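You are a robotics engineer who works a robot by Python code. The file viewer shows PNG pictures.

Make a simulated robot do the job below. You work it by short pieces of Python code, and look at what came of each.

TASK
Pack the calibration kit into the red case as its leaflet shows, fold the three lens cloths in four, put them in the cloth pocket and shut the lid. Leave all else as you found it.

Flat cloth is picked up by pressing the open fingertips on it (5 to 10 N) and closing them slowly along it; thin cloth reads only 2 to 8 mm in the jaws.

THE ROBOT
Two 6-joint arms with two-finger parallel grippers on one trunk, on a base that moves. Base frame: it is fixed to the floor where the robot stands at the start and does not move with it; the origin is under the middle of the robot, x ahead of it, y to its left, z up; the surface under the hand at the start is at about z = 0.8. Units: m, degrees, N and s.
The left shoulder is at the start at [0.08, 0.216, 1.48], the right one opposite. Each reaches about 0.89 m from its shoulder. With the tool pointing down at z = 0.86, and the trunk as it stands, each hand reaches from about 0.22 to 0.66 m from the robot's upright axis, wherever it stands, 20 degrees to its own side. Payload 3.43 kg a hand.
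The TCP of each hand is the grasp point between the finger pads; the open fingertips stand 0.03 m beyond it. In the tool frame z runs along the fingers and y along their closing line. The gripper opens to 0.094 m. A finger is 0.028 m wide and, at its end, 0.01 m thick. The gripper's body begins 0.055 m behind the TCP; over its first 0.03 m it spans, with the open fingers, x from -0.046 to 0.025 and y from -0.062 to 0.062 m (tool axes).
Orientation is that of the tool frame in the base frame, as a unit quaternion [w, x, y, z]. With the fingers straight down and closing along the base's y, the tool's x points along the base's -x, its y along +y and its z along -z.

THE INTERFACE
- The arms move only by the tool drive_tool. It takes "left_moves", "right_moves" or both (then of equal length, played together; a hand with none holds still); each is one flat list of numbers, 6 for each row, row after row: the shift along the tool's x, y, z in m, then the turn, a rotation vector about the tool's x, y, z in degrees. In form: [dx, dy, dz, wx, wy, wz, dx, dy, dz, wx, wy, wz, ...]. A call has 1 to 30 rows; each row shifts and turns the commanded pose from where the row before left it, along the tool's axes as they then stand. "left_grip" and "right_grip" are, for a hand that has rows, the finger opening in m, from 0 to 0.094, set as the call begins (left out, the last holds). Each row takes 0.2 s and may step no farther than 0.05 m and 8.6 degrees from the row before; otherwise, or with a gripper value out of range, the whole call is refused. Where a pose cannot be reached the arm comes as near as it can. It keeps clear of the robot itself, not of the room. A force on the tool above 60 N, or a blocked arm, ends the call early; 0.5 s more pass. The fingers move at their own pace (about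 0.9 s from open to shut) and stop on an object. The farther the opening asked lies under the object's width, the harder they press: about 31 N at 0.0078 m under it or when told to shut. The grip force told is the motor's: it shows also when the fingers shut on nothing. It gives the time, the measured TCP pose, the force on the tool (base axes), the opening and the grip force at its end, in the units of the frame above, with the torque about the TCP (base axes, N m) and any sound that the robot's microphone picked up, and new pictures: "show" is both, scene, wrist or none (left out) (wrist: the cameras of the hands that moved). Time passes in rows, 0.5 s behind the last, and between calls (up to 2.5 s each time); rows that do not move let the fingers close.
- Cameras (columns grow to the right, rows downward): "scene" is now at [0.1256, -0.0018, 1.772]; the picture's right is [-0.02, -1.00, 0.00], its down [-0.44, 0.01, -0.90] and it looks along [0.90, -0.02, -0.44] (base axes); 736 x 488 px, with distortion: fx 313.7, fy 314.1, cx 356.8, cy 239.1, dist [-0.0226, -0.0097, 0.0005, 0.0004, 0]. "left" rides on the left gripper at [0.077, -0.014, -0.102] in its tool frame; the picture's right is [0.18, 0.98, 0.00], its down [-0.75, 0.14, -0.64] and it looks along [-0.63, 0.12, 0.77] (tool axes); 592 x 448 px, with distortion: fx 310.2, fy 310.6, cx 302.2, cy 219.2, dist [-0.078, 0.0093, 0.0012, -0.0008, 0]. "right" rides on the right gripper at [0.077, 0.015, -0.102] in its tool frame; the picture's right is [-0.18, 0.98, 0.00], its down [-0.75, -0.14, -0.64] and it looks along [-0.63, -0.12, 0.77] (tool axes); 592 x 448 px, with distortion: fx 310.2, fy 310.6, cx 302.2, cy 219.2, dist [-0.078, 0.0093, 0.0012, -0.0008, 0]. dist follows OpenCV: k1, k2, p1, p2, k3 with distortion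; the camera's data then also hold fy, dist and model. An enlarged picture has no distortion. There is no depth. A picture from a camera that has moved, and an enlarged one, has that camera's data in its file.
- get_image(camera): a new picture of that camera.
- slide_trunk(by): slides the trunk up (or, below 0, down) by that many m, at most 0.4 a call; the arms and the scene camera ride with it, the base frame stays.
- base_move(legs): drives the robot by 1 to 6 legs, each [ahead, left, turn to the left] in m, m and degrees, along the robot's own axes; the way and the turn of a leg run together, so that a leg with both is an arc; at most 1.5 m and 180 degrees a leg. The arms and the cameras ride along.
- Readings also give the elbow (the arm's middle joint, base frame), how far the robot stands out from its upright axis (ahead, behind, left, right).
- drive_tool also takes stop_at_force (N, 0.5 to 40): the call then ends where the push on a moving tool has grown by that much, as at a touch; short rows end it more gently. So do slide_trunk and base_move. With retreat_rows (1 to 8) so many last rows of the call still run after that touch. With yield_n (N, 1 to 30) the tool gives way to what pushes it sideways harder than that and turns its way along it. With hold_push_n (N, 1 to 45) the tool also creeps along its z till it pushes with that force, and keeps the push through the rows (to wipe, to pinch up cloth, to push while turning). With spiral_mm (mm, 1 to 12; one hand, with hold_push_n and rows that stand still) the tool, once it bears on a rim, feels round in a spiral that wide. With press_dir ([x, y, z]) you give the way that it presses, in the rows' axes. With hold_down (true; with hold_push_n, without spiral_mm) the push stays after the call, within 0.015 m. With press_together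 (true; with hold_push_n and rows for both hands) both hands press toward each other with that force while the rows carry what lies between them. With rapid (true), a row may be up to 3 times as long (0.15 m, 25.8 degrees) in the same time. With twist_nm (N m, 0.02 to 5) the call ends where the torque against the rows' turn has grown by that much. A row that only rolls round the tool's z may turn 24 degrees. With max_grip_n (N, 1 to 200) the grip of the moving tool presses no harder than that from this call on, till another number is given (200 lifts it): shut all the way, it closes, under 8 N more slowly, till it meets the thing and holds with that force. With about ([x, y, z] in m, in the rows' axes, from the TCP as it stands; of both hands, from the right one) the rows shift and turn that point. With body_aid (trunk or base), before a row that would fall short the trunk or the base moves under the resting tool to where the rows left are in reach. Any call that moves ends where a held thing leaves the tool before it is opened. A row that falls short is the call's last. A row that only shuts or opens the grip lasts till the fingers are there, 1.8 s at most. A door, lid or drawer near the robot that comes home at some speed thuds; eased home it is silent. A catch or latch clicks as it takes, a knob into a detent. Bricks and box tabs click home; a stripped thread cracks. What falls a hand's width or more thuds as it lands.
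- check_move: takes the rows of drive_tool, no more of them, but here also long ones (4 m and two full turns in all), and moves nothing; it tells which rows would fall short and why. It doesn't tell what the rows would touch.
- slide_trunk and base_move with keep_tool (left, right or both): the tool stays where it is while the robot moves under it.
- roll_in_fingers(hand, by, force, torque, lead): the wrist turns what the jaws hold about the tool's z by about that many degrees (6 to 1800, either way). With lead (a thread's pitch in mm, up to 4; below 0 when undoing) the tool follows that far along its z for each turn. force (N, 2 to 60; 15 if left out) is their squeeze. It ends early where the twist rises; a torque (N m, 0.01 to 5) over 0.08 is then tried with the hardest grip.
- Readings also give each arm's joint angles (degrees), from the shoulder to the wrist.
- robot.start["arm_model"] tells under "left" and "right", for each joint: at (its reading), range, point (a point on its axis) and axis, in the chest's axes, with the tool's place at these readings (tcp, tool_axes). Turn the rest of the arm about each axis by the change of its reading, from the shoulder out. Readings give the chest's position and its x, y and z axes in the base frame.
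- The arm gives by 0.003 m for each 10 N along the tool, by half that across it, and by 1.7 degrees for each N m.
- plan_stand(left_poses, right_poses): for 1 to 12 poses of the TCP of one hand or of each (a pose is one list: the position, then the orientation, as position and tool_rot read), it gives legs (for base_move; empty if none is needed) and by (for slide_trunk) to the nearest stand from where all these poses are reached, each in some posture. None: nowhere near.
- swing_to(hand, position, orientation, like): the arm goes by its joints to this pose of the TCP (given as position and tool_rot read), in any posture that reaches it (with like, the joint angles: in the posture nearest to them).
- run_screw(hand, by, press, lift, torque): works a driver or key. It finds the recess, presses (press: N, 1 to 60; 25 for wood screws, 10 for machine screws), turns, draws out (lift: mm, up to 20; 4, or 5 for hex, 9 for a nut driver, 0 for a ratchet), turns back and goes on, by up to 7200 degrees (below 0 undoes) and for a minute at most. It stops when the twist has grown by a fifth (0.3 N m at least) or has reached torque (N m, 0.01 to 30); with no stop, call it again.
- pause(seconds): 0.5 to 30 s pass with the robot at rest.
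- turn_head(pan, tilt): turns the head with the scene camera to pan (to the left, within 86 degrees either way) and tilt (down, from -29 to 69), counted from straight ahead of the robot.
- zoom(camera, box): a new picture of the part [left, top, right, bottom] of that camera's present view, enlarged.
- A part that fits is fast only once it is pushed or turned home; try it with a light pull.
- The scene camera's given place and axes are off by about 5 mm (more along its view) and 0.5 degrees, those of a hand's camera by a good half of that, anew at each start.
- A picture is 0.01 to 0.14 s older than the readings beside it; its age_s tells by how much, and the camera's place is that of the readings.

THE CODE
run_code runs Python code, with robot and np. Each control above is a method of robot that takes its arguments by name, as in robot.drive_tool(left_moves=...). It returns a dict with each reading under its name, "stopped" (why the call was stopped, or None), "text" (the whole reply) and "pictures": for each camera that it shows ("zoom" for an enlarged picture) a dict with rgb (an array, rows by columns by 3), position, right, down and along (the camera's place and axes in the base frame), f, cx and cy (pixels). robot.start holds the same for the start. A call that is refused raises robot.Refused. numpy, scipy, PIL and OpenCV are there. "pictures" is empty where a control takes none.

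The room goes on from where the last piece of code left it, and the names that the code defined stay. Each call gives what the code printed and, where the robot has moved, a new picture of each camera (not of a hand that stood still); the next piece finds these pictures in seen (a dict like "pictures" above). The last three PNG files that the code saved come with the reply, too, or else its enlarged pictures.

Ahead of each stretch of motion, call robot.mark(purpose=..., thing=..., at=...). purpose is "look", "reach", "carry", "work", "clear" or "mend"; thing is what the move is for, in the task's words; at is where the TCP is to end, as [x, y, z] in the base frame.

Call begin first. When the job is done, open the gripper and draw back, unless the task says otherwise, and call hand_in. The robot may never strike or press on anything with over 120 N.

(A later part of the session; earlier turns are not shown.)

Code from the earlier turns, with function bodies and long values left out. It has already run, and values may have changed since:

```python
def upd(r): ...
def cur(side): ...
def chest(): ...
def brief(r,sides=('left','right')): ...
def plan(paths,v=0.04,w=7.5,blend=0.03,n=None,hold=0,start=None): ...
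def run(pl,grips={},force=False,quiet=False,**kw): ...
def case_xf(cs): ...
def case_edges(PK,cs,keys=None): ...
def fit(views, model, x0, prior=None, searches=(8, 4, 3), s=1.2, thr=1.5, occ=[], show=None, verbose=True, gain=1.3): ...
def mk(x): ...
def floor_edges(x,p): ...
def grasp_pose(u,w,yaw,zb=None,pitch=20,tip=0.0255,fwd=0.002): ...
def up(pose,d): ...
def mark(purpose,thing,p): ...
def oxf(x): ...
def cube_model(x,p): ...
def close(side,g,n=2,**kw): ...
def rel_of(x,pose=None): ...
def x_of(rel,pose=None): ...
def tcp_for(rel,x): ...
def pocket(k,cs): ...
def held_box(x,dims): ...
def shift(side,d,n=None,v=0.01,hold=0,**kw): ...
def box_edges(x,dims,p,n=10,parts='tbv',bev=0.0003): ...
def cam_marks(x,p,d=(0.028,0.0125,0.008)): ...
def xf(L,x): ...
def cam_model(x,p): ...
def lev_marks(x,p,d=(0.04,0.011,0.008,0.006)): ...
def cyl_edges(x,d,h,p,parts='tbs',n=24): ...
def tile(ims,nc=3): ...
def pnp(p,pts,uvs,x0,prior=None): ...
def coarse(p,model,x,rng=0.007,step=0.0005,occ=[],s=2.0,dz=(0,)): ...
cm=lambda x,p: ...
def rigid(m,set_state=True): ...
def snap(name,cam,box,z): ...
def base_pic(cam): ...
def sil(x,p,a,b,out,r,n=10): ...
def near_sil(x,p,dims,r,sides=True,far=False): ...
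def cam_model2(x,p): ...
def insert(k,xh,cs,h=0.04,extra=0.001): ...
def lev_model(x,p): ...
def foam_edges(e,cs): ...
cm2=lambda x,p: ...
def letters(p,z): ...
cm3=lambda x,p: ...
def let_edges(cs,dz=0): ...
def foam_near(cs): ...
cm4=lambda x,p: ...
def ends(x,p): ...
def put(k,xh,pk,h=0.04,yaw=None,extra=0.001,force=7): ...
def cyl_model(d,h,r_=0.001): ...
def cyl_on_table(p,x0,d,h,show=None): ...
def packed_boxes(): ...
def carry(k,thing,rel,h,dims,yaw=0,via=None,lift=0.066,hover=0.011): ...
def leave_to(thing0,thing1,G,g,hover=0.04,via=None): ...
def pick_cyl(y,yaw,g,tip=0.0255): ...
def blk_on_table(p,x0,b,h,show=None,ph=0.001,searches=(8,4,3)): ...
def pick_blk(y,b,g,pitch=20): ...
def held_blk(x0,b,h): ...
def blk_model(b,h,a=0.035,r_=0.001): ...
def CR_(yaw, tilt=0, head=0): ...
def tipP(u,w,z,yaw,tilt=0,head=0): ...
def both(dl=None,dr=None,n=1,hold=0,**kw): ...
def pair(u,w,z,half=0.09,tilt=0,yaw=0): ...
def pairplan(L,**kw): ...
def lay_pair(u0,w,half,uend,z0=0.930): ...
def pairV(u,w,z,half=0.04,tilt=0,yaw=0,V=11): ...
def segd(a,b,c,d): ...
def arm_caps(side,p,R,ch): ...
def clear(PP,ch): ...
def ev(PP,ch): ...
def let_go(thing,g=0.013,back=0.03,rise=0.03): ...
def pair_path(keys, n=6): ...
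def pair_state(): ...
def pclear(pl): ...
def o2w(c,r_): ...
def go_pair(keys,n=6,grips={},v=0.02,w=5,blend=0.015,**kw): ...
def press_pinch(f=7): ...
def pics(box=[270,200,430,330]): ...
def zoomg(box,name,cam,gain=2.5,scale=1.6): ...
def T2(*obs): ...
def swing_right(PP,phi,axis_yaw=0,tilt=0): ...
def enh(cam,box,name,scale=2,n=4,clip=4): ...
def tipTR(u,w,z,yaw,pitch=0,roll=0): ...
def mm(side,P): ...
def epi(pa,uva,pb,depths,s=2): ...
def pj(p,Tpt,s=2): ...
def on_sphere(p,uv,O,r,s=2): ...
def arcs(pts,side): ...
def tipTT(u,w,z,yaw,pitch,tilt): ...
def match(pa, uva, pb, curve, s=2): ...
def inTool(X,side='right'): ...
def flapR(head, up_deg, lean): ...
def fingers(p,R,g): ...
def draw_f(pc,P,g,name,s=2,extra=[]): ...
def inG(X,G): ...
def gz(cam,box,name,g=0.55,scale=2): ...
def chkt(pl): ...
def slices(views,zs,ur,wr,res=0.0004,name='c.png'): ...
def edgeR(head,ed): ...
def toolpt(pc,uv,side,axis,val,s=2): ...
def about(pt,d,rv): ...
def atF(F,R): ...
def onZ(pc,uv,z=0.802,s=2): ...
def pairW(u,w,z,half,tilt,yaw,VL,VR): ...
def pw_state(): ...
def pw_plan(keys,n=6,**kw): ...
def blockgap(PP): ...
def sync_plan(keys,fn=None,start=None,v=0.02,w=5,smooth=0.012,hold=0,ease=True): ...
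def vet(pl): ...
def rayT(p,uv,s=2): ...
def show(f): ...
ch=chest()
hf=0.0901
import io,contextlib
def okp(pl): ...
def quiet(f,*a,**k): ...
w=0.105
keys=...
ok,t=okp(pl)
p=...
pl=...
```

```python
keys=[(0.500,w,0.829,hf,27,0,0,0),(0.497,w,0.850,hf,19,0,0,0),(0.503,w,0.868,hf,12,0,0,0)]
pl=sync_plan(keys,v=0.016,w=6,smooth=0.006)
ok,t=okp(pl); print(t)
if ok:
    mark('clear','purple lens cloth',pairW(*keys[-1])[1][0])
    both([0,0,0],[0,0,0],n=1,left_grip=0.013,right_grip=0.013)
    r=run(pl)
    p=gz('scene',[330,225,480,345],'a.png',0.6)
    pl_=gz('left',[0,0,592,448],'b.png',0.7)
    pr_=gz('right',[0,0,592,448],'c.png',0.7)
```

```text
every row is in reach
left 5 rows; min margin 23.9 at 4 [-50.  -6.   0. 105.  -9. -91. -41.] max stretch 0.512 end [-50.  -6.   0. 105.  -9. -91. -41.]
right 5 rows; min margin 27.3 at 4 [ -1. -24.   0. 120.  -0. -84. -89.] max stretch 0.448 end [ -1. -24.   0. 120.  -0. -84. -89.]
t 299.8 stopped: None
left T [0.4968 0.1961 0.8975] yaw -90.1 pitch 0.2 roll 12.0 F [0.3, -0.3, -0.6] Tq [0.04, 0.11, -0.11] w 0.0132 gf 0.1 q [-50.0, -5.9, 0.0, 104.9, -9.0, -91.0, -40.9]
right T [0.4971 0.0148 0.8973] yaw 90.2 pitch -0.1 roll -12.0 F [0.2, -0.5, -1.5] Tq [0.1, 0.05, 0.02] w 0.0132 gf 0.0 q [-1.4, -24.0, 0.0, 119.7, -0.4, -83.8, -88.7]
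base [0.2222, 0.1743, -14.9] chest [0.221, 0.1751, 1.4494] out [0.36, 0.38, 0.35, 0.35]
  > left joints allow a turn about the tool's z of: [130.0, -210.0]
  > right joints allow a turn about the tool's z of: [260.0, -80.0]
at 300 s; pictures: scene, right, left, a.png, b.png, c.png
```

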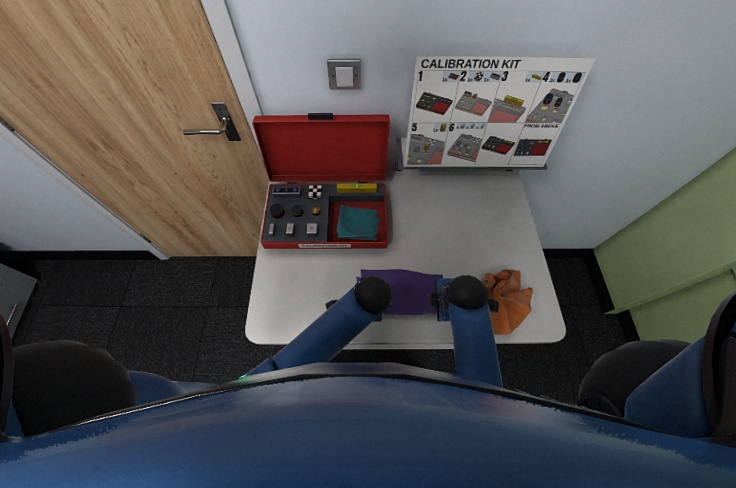

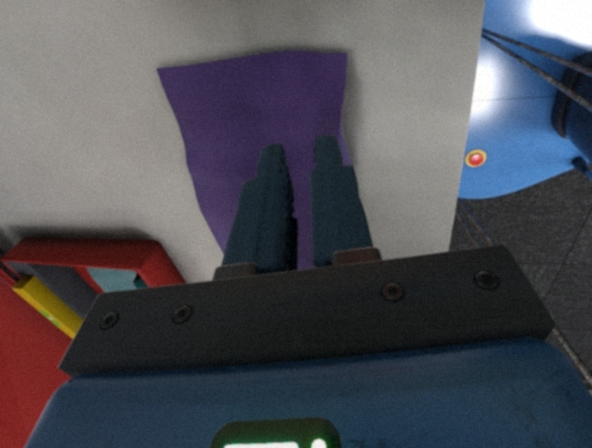

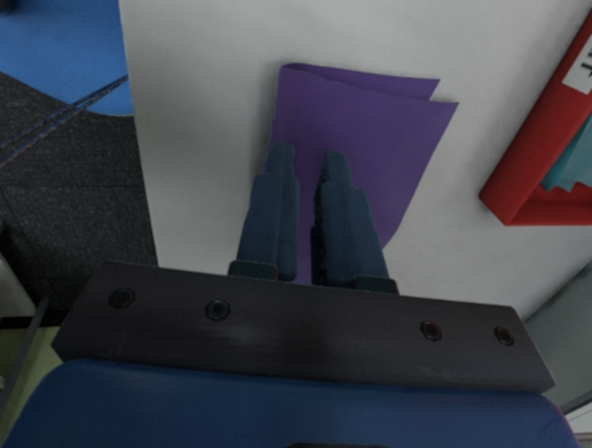

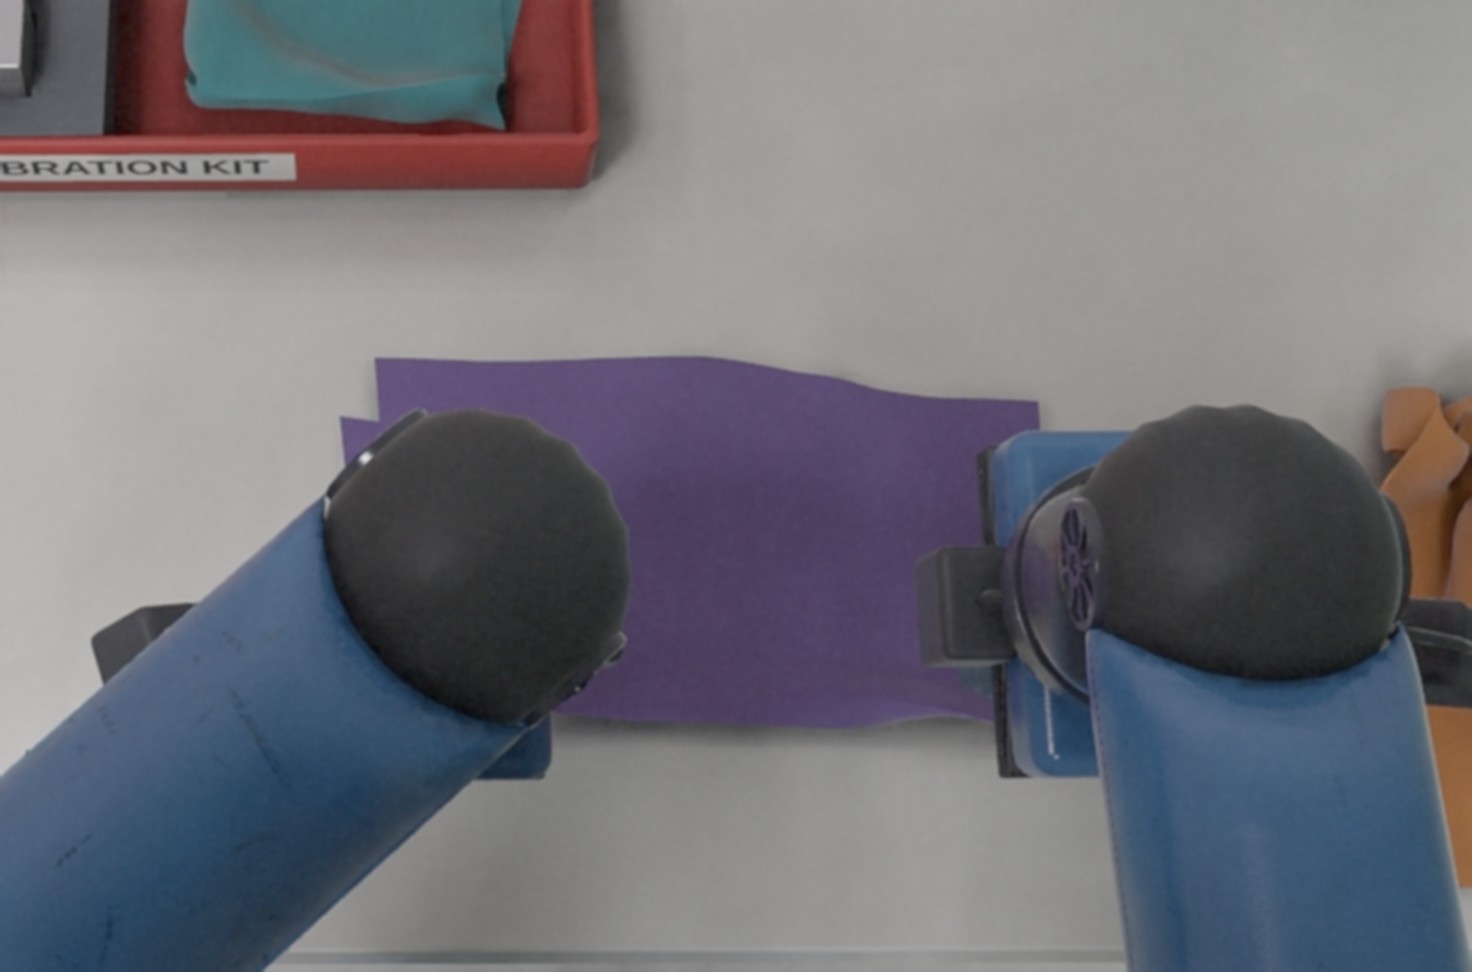

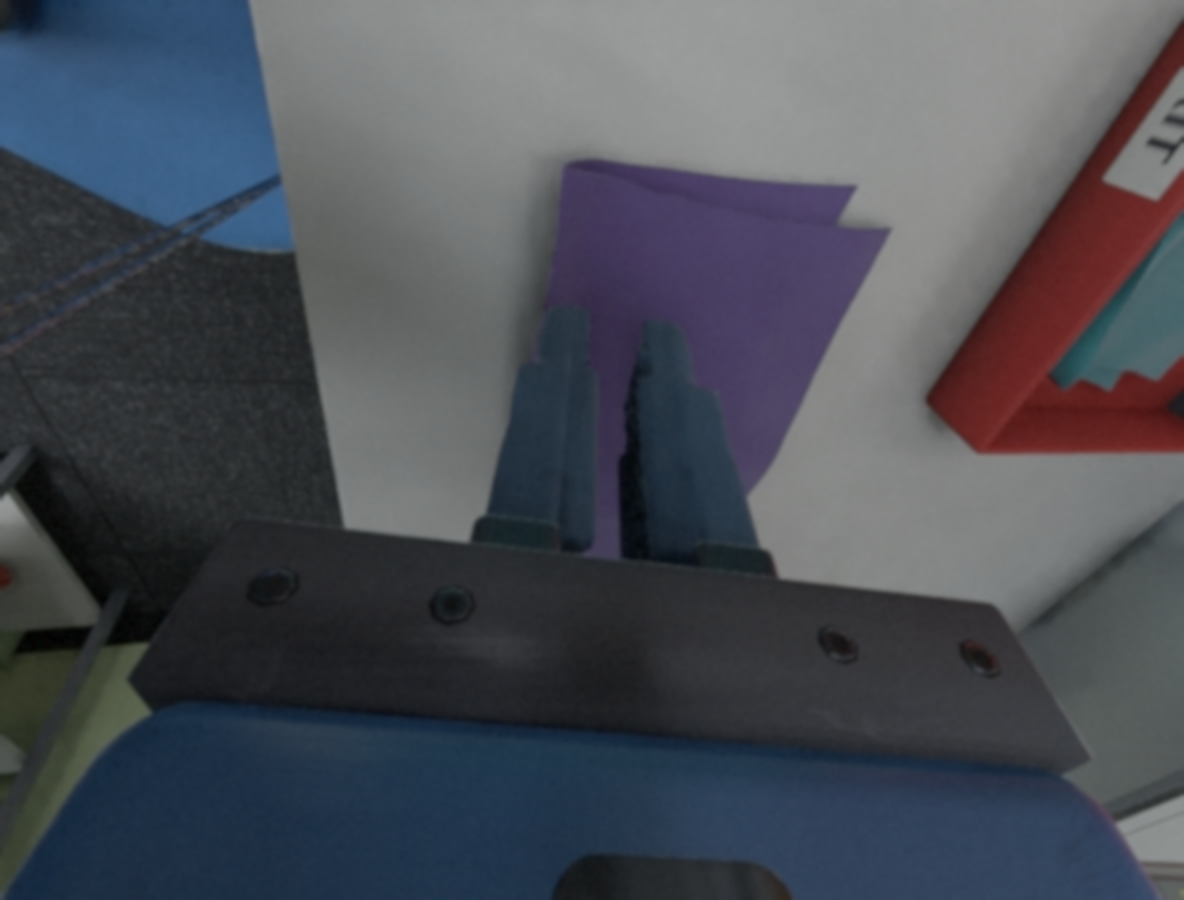

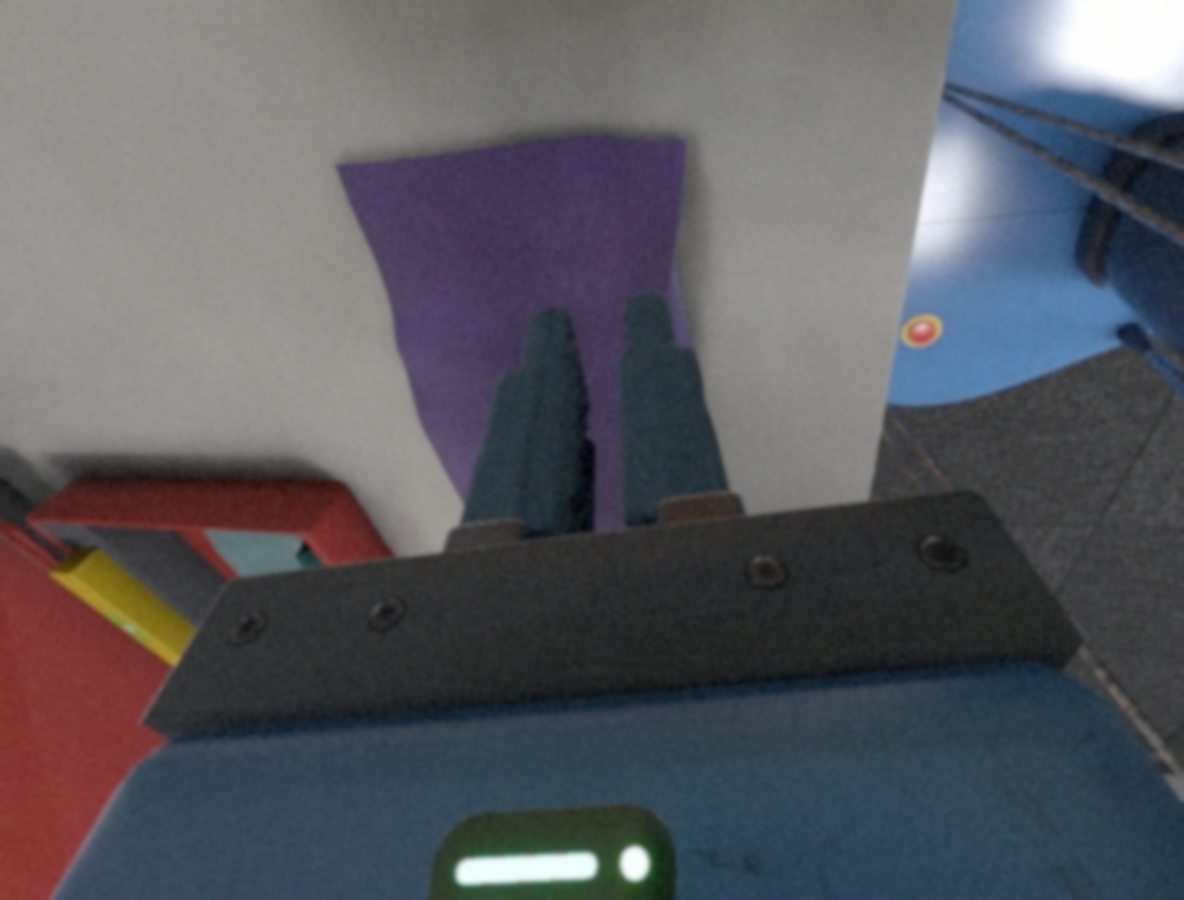

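```python
for nm,uv in [('TL',(891,229)),('BL',(857,186)),('creaseL',(566,165))]: print(nm,[np.round(onZ(pl_,uv,z),4) for z in (0.803,0.81)])
for nm,uv in [('TR',(337,166)),('creaseR',(685,140)),('bulge',(590,135))]: print(nm,[np.round(onZ(pr_,uv,z),4) for z in (0.803,0.81)])
for nm,uv in [('TL',(375,358)),('BL',(340,417)),('TR',(1039,402)),('mid',(700,356)),('crease mid',(700,724))]: print(nm,np.round(onZ(p,uv,0.805),4))
pz=enh('right',[150,40,370,205],'a.png')
```

```text
TL [array([0.6277, 0.2208, 0.803 ]), array([0.6216, 0.2228, 0.81  ])]
BL [array([0.6044, 0.2341, 0.803 ]), array([0.599 , 0.2356, 0.81  ])]
creaseL [array([0.4968, 0.2274, 0.803 ]), array([0.4955, 0.2292, 0.81  ])]
TR [array([ 0.6111, -0.028 ,  0.803 ]), array([ 0.6056, -0.0293,  0.81  ])]
creaseR [array([ 0.4853, -0.0196,  0.803 ]), array([ 0.4845, -0.0212,  0.81  ])]
bulge [array([ 0.5152, -0.0251,  0.803 ]), array([ 0.5132, -0.0265,  0.81  ])]
TL [0.6271 0.2189 0.805 ]
BL [0.6036 0.232  0.805 ]
TR [ 0.6087 -0.0278  0.805 ]
mid [0.6275 0.0969 0.805 ]
crease mid [0.489  0.1059 0.805 ]
at 300 s; pictures: a.png
```

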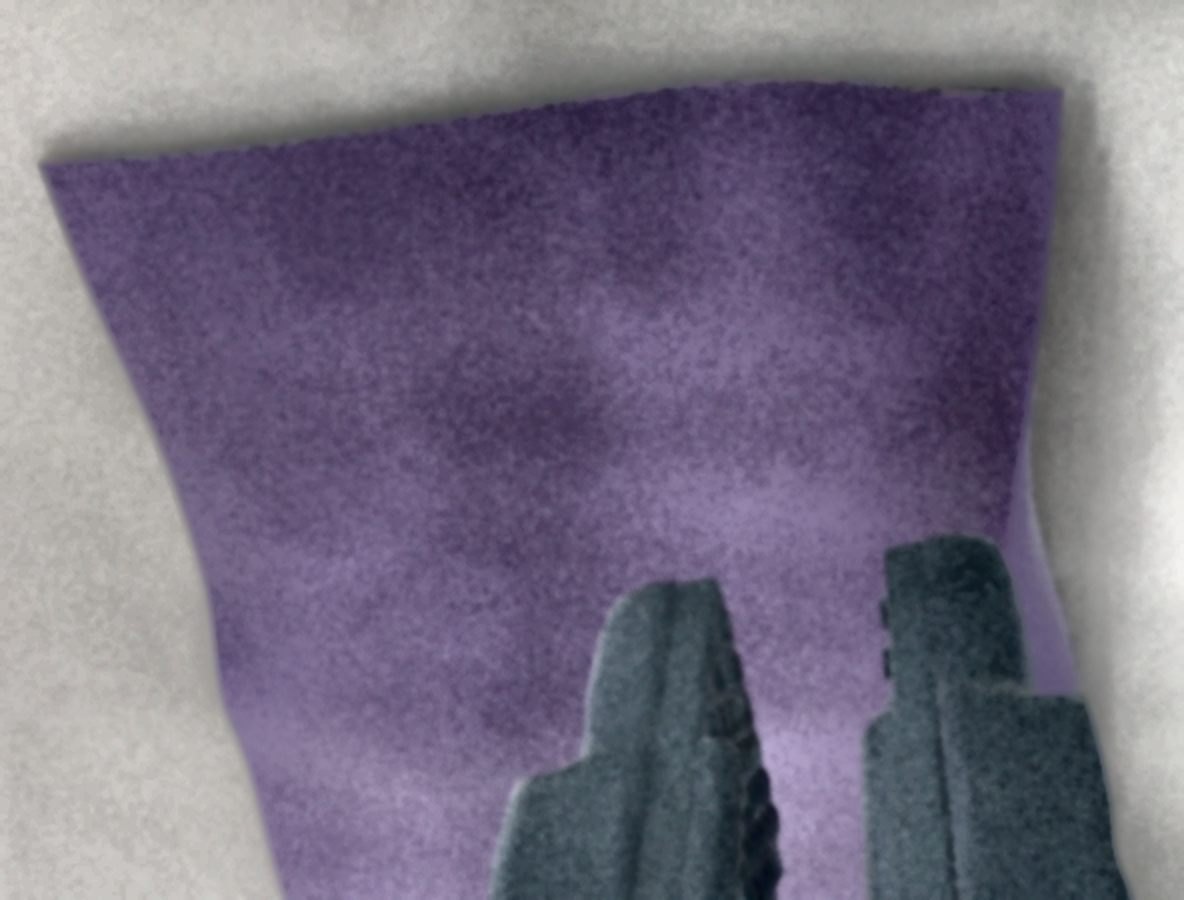

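```python
ch=chest()
uc,wc=0.5525,0.100
keys=[(0.525,0.103,0.874,0.082,5,-25,0.5,4),(0.548,0.101,0.866,0.058,0,-68,1.5,11),(uc,wc,0.845,0.043,0,-88,2,13.5),(uc,wc,0.822,0.0405,0,-90,2,13.5)]
plA=sync_plan(keys,v=0.03,w=7,smooth=0.012)
vet(plA)
carry=[(uc,wc,0.85,0.0405,0,-90,2,13.5),(uc,wc,0.905,0.0405,0,-90,2,13.5),(0.575,0.115,0.957,0.0405,0,-76,2,13.5),(0.62,0.16,0.982,0.0405,3,-52,2,13.5),(0.74,0.215,0.985,0.04,10,-15,2,13.5),(0.84,0.228,0.98,0.04,16,0,2,13.5),(0.89,0.228,0.96,0.04,22,0,2,13.5),(0.892,0.228,0.94,0.04,22,0,2,13.5)]
for k in carry: print(k,ev(pairW(*k),ch))
```

```text
arm clearance 0.017 fo-wr row 14
left 15 rows; min margin 20.4 at 4 [-40.   7.   0.  92.  -0. -95. -79.] max stretch 0.629 end [ -44.   24.    0.   59.    1.  -84. -136.]
right 15 rows; min margin 23.6 at 4 [ -4. -23.   0. 120.   1. -91. -56.] max stretch 0.459 end [-23. -20.   0. 108.  -5. -76.  24.]
every row is in reach
block gap 18
(0.5525, 0.1, 0.85, 0.0405, 0, -90, 2, 13.5) 25/0.61/15
(0.5525, 0.1, 0.905, 0.0405, 0, -90, 2, 13.5) 15/0.58/12
(0.575, 0.115, 0.957, 0.0405, 0, -76, 2, 13.5) 6/0.55/25
(0.62, 0.16, 0.982, 0.0405, 3, -52, 2, 13.5) 4/0.52/32
(0.74, 0.215, 0.985, 0.04, 10, -15, 2, 13.5) 14/0.55/31
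(0.84, 0.228, 0.98, 0.04, 16, 0, 2, 13.5) 28/0.60/31
(0.89, 0.228, 0.96, 0.04, 22, 0, 2, 13.5) 43/0.64/31
(0.892, 0.228, 0.94, 0.04, 22, 0, 2, 13.5) 47/0.65/31
at 300 s; pictures: scene
```

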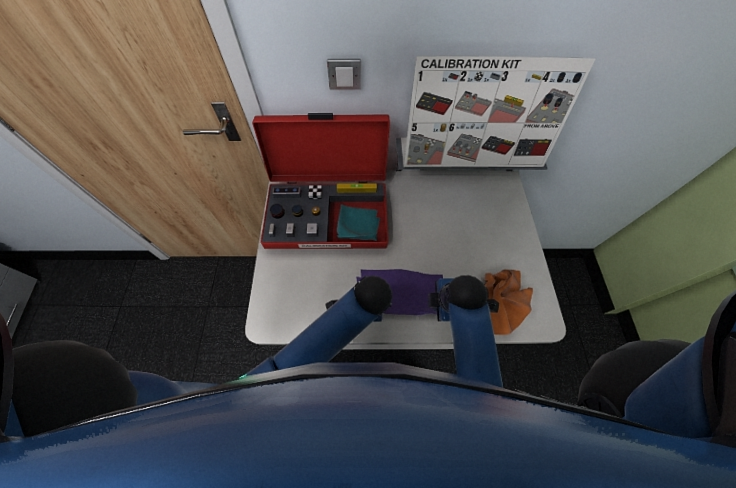

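```python
mark('reach','purple lens cloth',pairW(*keys[-1])[1][0])
r=run(plA,grips={'left':0.04,'right':0.04})
print(np.round(pw_state(),4))
pl_=gz('left',[0,0,592,448],'b.png',0.7)
pr_=gz('right',[0,0,592,448],'c.png',0.7)
```

```text
left 15 rows; min margin 20.4 at 4 [-40.   7.   0.  92.  -0. -95. -79.] max stretch 0.629 end [ -44.   24.    0.   59.    1.  -84. -136.]
right 15 rows; min margin 23.6 at 4 [ -4. -23.   0. 120.   1. -91. -56.] max stretch 0.459 end [-23. -20.   0. 108.  -5. -76.  24.]
t 303.2 stopped: None
left T [0.5944 0.0999 0.8521] yaw -179.9 pitch 1.9 roll 0.2 F [1.0, -0.6, 1.5] Tq [0.11, 0.08, -0.07] w 0.0403 gf 0.1 q [-44.0, 23.7, 0.0, 59.3, 1.5, -84.3, -136.0]
right T [0.5055 0.1006 0.8499] yaw -0.2 pitch 13.4 roll -0.4 F [2.2, -0.7, -0.9] Tq [0.16, 0.39, 0.14] w 0.0403 gf 0.1 q [-23.7, -19.8, 0.0, 108.1, -5.9, -76.2, 24.6]
base [0.2221, 0.1743, -14.9] chest [0.2211, 0.1751, 1.4495] out [0.53, 0.38, 0.35, 0.35]
  > left joints allow a turn about the tool's z of: [30.0, -300.0]
  > right joints allow a turn about the tool's z of: [140.0, -170.0]
[  0.5529   0.1001   0.8214   0.0405   0.3335 -90.3499   1.9294  13.3781]
at 303 s; pictures: scene, right, left, b.png, c.png
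```

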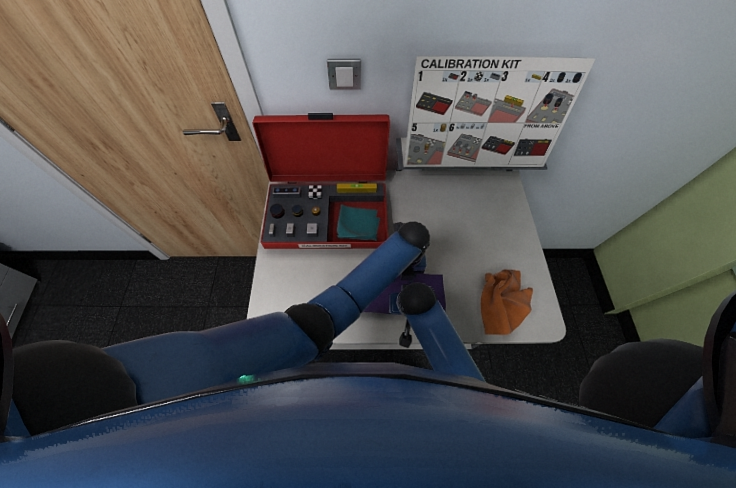

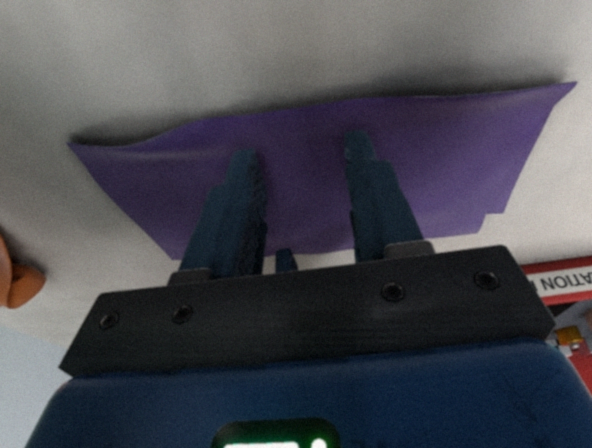

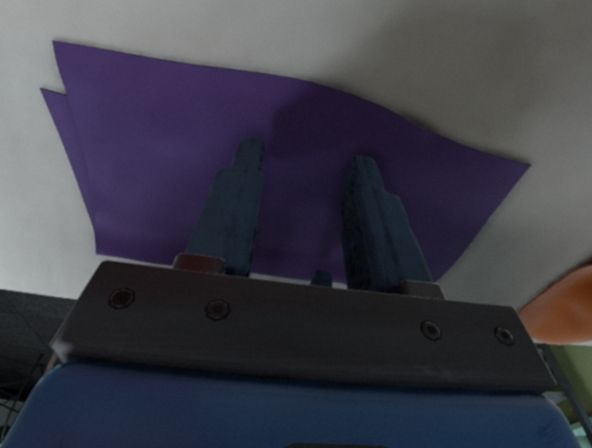

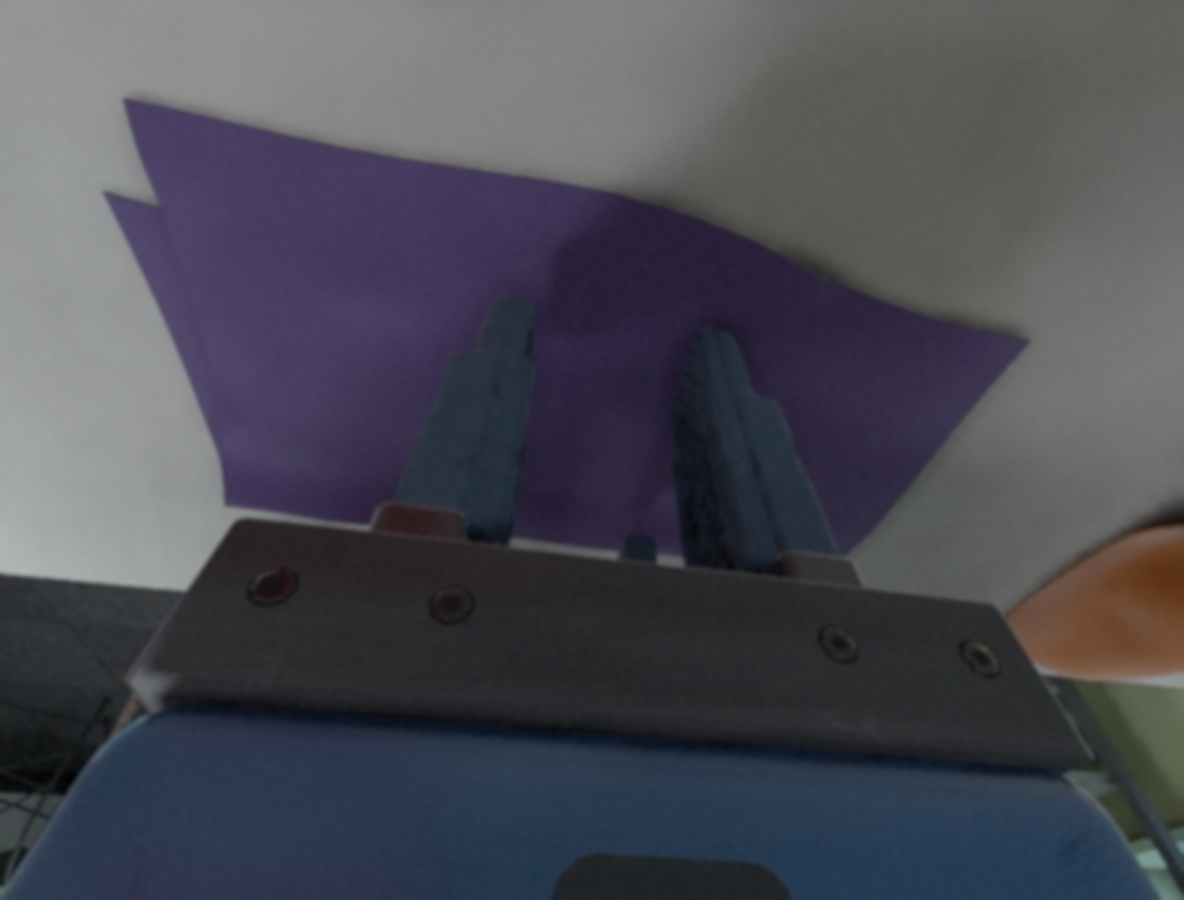

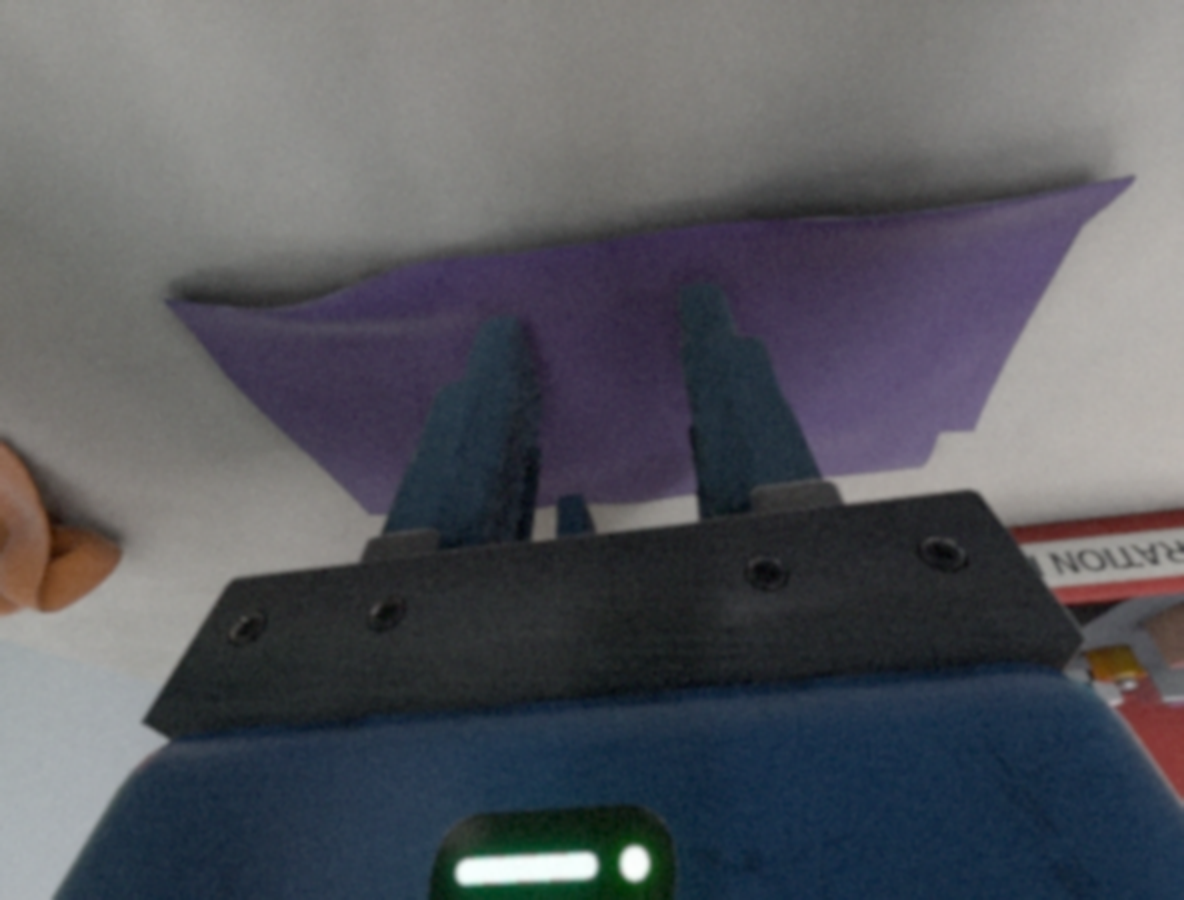

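```python
pz=enh('left',[30,20,530,300],'a.png',n=8,clip=6)
for nm,uv in [('BL',(104,191)),('BLe',(160,206)),('TL',(124,99)),('TR',(1030,341)),('Tmid',(620,195))]: print(nm,np.round(onZ(pl_,uv,0.803),4))
```

```text
BL [0.6076 0.2334 0.803 ]
BLe [0.6062 0.2206 0.803 ]
TL [0.6304 0.2205 0.803 ]
TR [ 0.6118 -0.0272  0.803 ]
Tmid [0.6306 0.1043 0.803 ]
at 303 s; pictures: a.png
```

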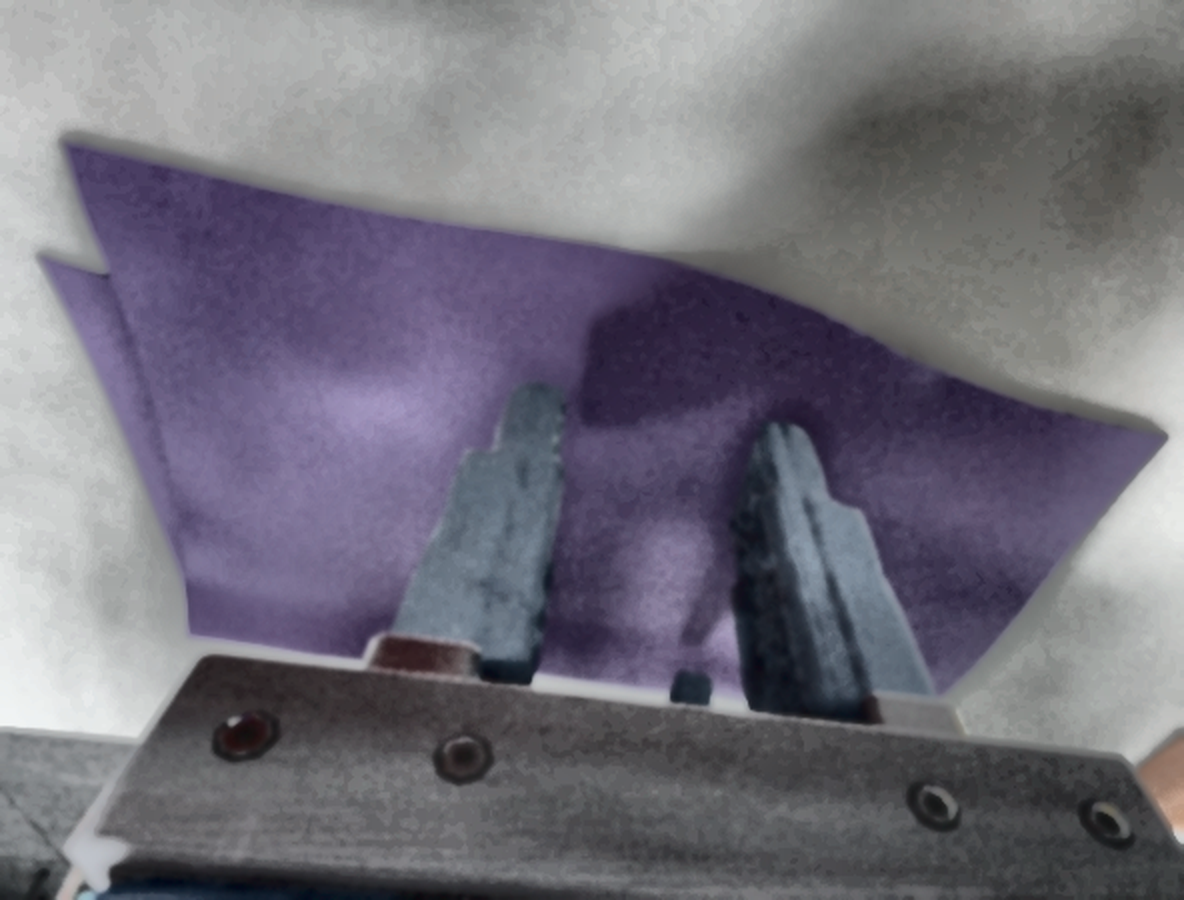

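```python
mark('work','purple lens cloth',pairW(uc,wc,0.805,0.0405,0,-90,2,13.5)[1][0])
r=both([0,0,-0.0187],[0,0,-0.015],n=4)
press_pinch(7)
pl_=gz('left',[0,0,592,448],'b.png',0.7)
pr_=gz('right',[0,0,592,448],'c.png',0.7)
```

```text
press [0.4, 1.3, 6.7] [1.5, -1.2, 5.9] [  0.5526   0.0997   0.8037   0.0405   0.1384 -90.9193   7.6151]
t 308.5 stopped: None
left T [0.5937 0.0994 0.8323] yaw 180.0 pitch 2.1 roll 0.2 F [-0.9, 0.3, 5.0] Tq [0.15, -0.04, -0.14] w 0.0086 gf 22.9 q [-44.1, 25.3, 0.0, 53.0, 1.5, -79.7, -136.2]
right T [0.5064 0.1004 0.8341] yaw -0.1 pitch 13.6 roll 0.0 F [0.5, 1.2, 8.5] Tq [-0.04, 0.38, -0.08] w 0.0022 gf 30.9 q [-23.1, -19.3, 0.0, 104.8, -5.5, -73.0, 24.3]
base [0.2221, 0.1744, -14.9] chest [0.2197, 0.1763, 1.4495] out [0.53, 0.38, 0.35, 0.35]
  > left joints allow a turn about the tool's z of: [30.0, -300.0]
  > right joints allow a turn about the tool's z of: [140.0, -170.0]
at 309 s; pictures: scene, right, left, b.png, c.png
```

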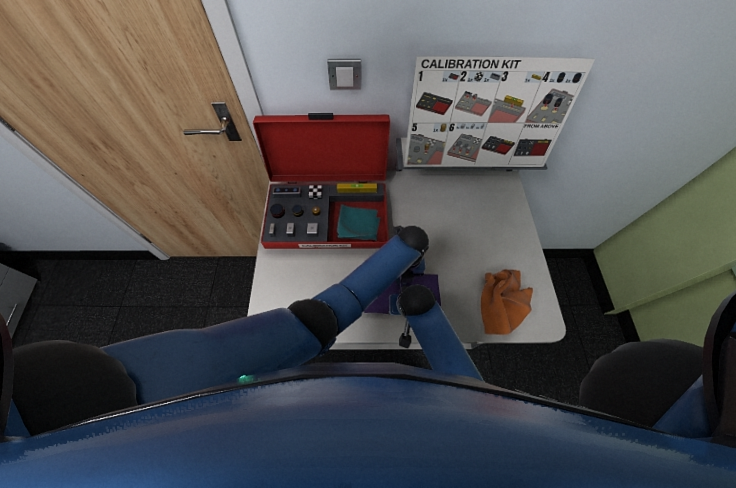

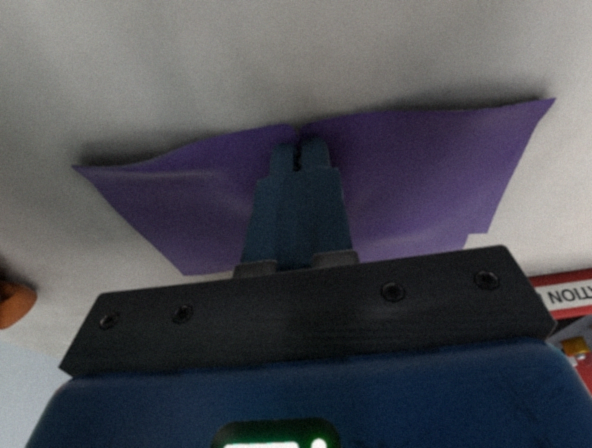

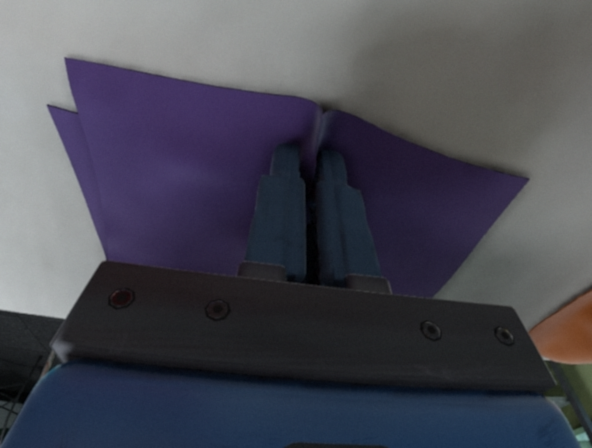

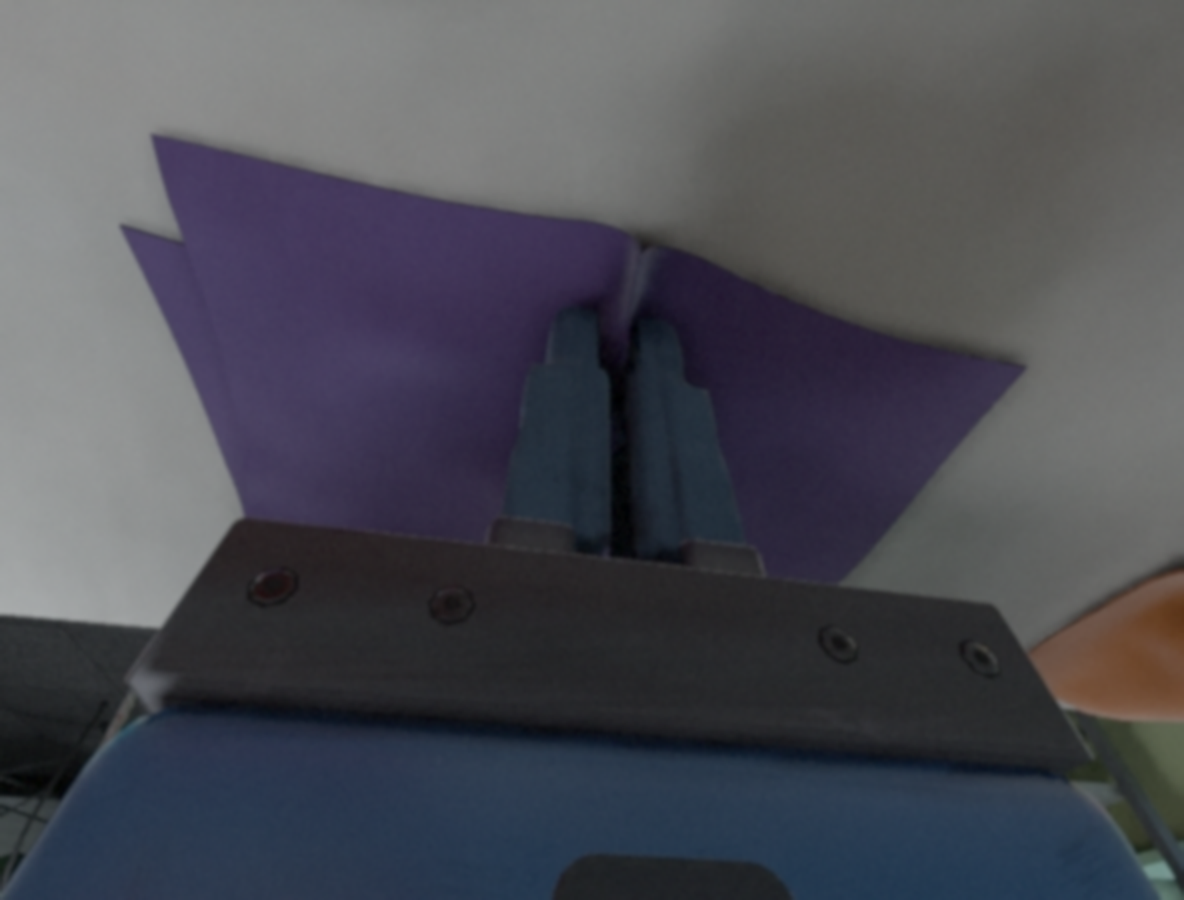

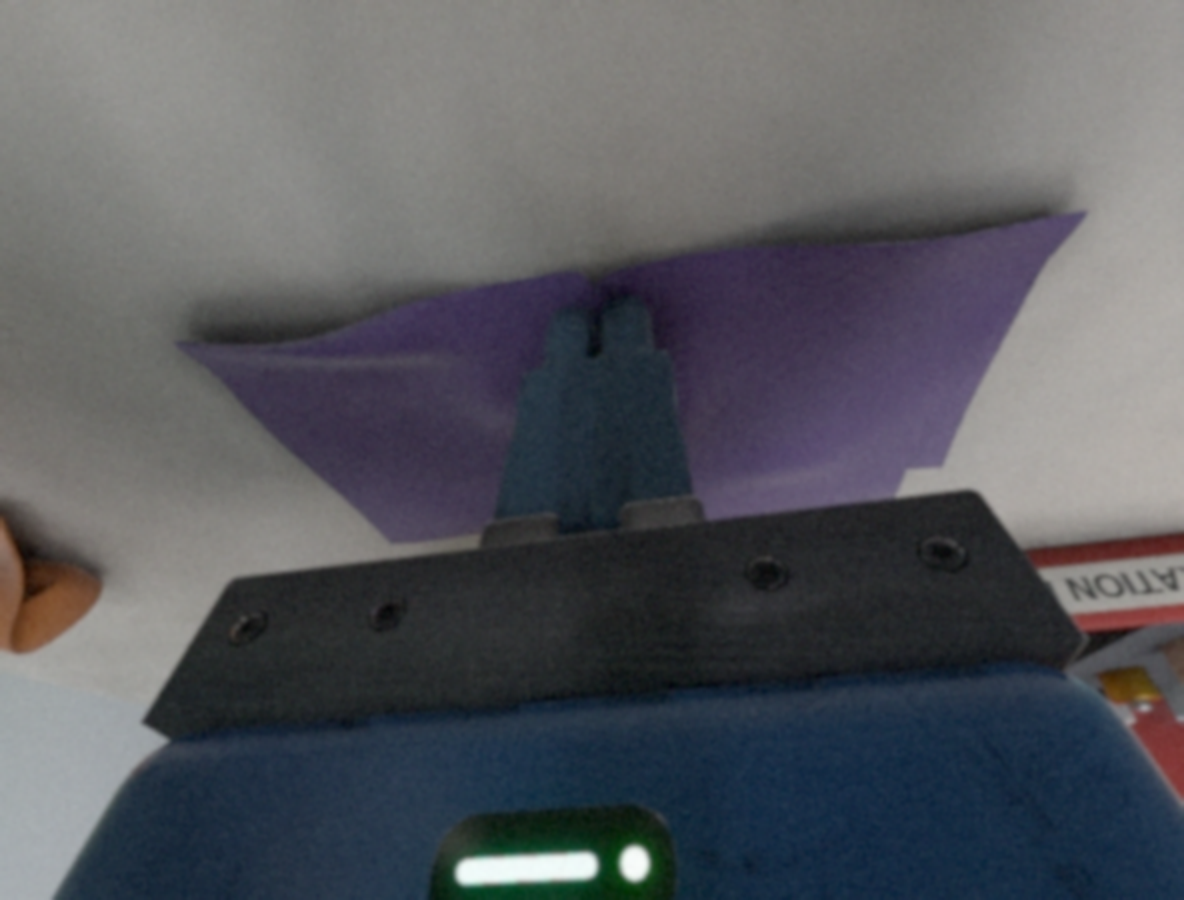

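```python
for nm,uv in [('BL',(120,225)),('TL',(152,135)),('TR',(1026,367))]: print(nm,np.round(onZ(pl_,uv,0.803),4))
for nm,uv in [('cR',(175,342)),('cL',(1088,211))]: print(nm,np.round(onZ(pr_,uv,0.808),4))
pz=enh('left',[255,85,375,205],'a.png',n=8,clip=5)
pz2=enh('right',[240,105,360,195],'b.png',n=8,clip=5)
```

```text
BL [0.6087 0.2164 0.803 ]
TL [0.63   0.2026 0.803 ]
TR [ 0.6121 -0.0129  0.803 ]
cR [ 0.4839 -0.005   0.808 ]
cL [0.493  0.2107 0.808 ]
at 309 s; pictures: a.png, b.png
```

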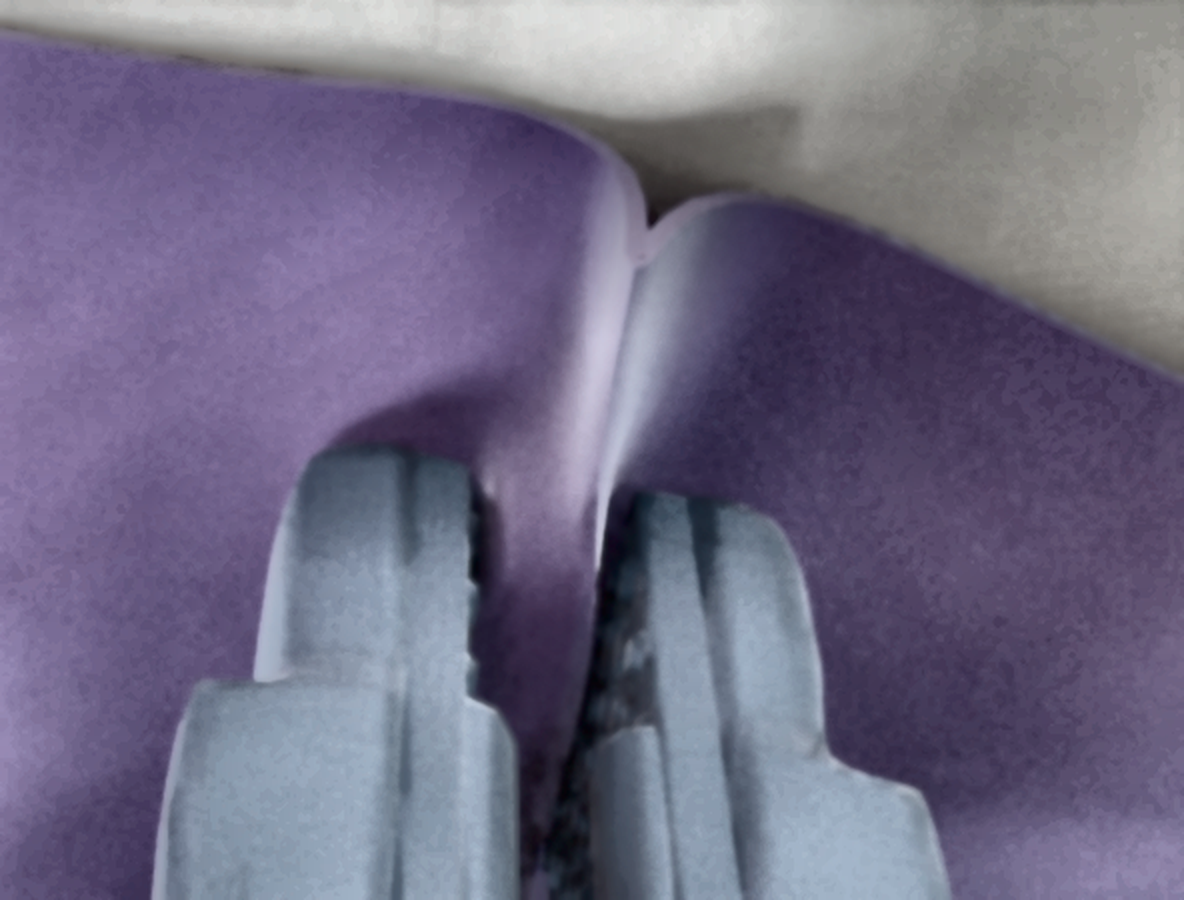

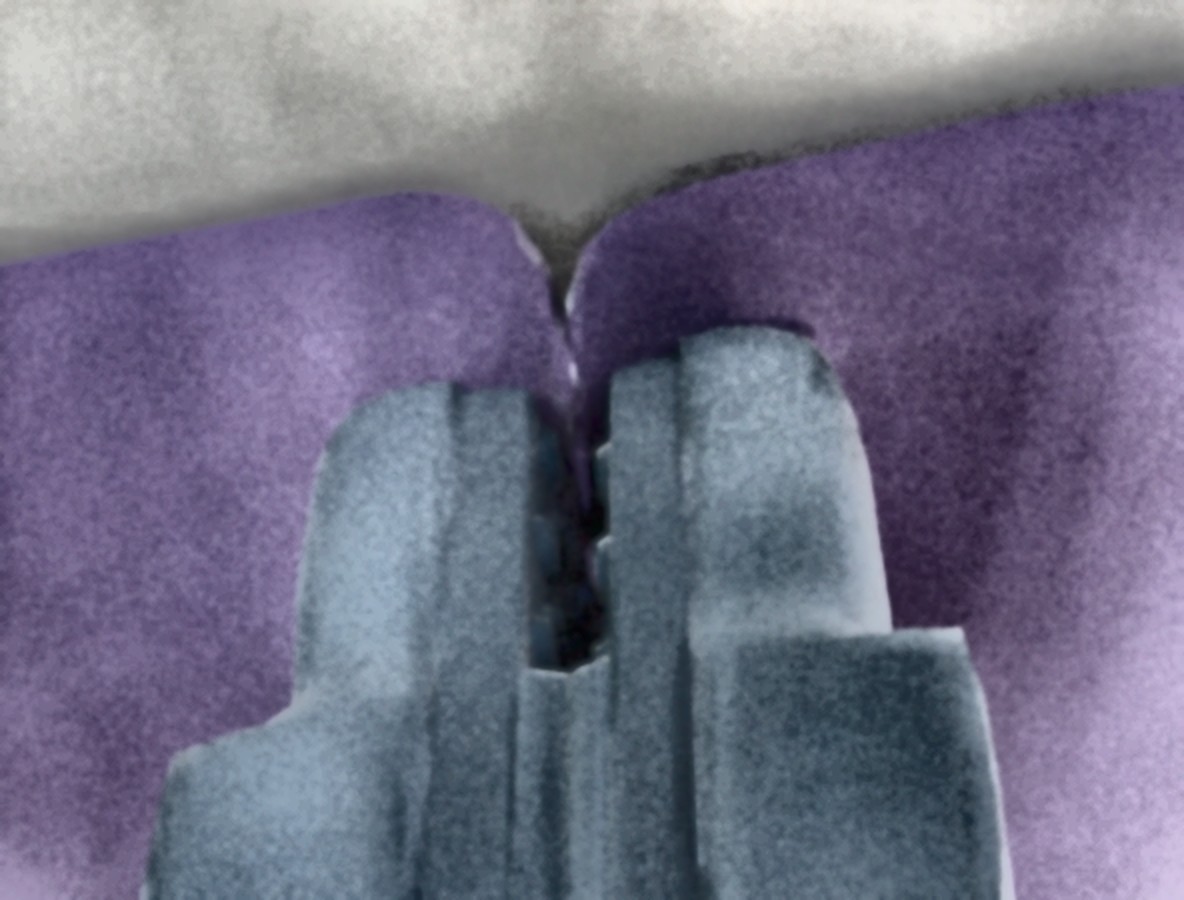

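```python
mark('mend','purple lens cloth',cur('left')[0])
r=upd(robot.drive_tool(left_moves=[0.0]*18,left_grip=0.03,hold_push_n=6))
brief(r)
pl_=gz('left',[0,0,592,448],'b.png',0.7)
pz=enh('left',[225,75,405,205],'a.png',n=8,clip=5)
```

```text
t 309.7 stopped: None
left T [0.5935 0.0995 0.8323] yaw 180.0 pitch 1.9 roll 0.1 F [-0.5, 0.4, 4.7] Tq [0.05, -0.08, -0.1] w 0.0295 gf 0.1 q [-44.1, 25.2, 0.0, 53.2, 1.5, -79.6, -136.2]
right T [0.5064 0.1004 0.8341] yaw -0.1 pitch 13.6 roll 0.0 F [0.6, 1.3, 8.9] Tq [-0.04, 0.38, -0.08] w 0.0022 gf 30.5 q [-23.1, -19.3, 0.0, 104.7, -5.5, -73.0, 24.3]
base [0.2221, 0.1743, -14.9] chest [0.2195, 0.1763, 1.4495] out [0.53, 0.38, 0.35, 0.35]
  > left joints allow a turn about the tool's z of: [30.0, -300.0]
at 310 s; pictures: scene, left, b.png, a.png
```

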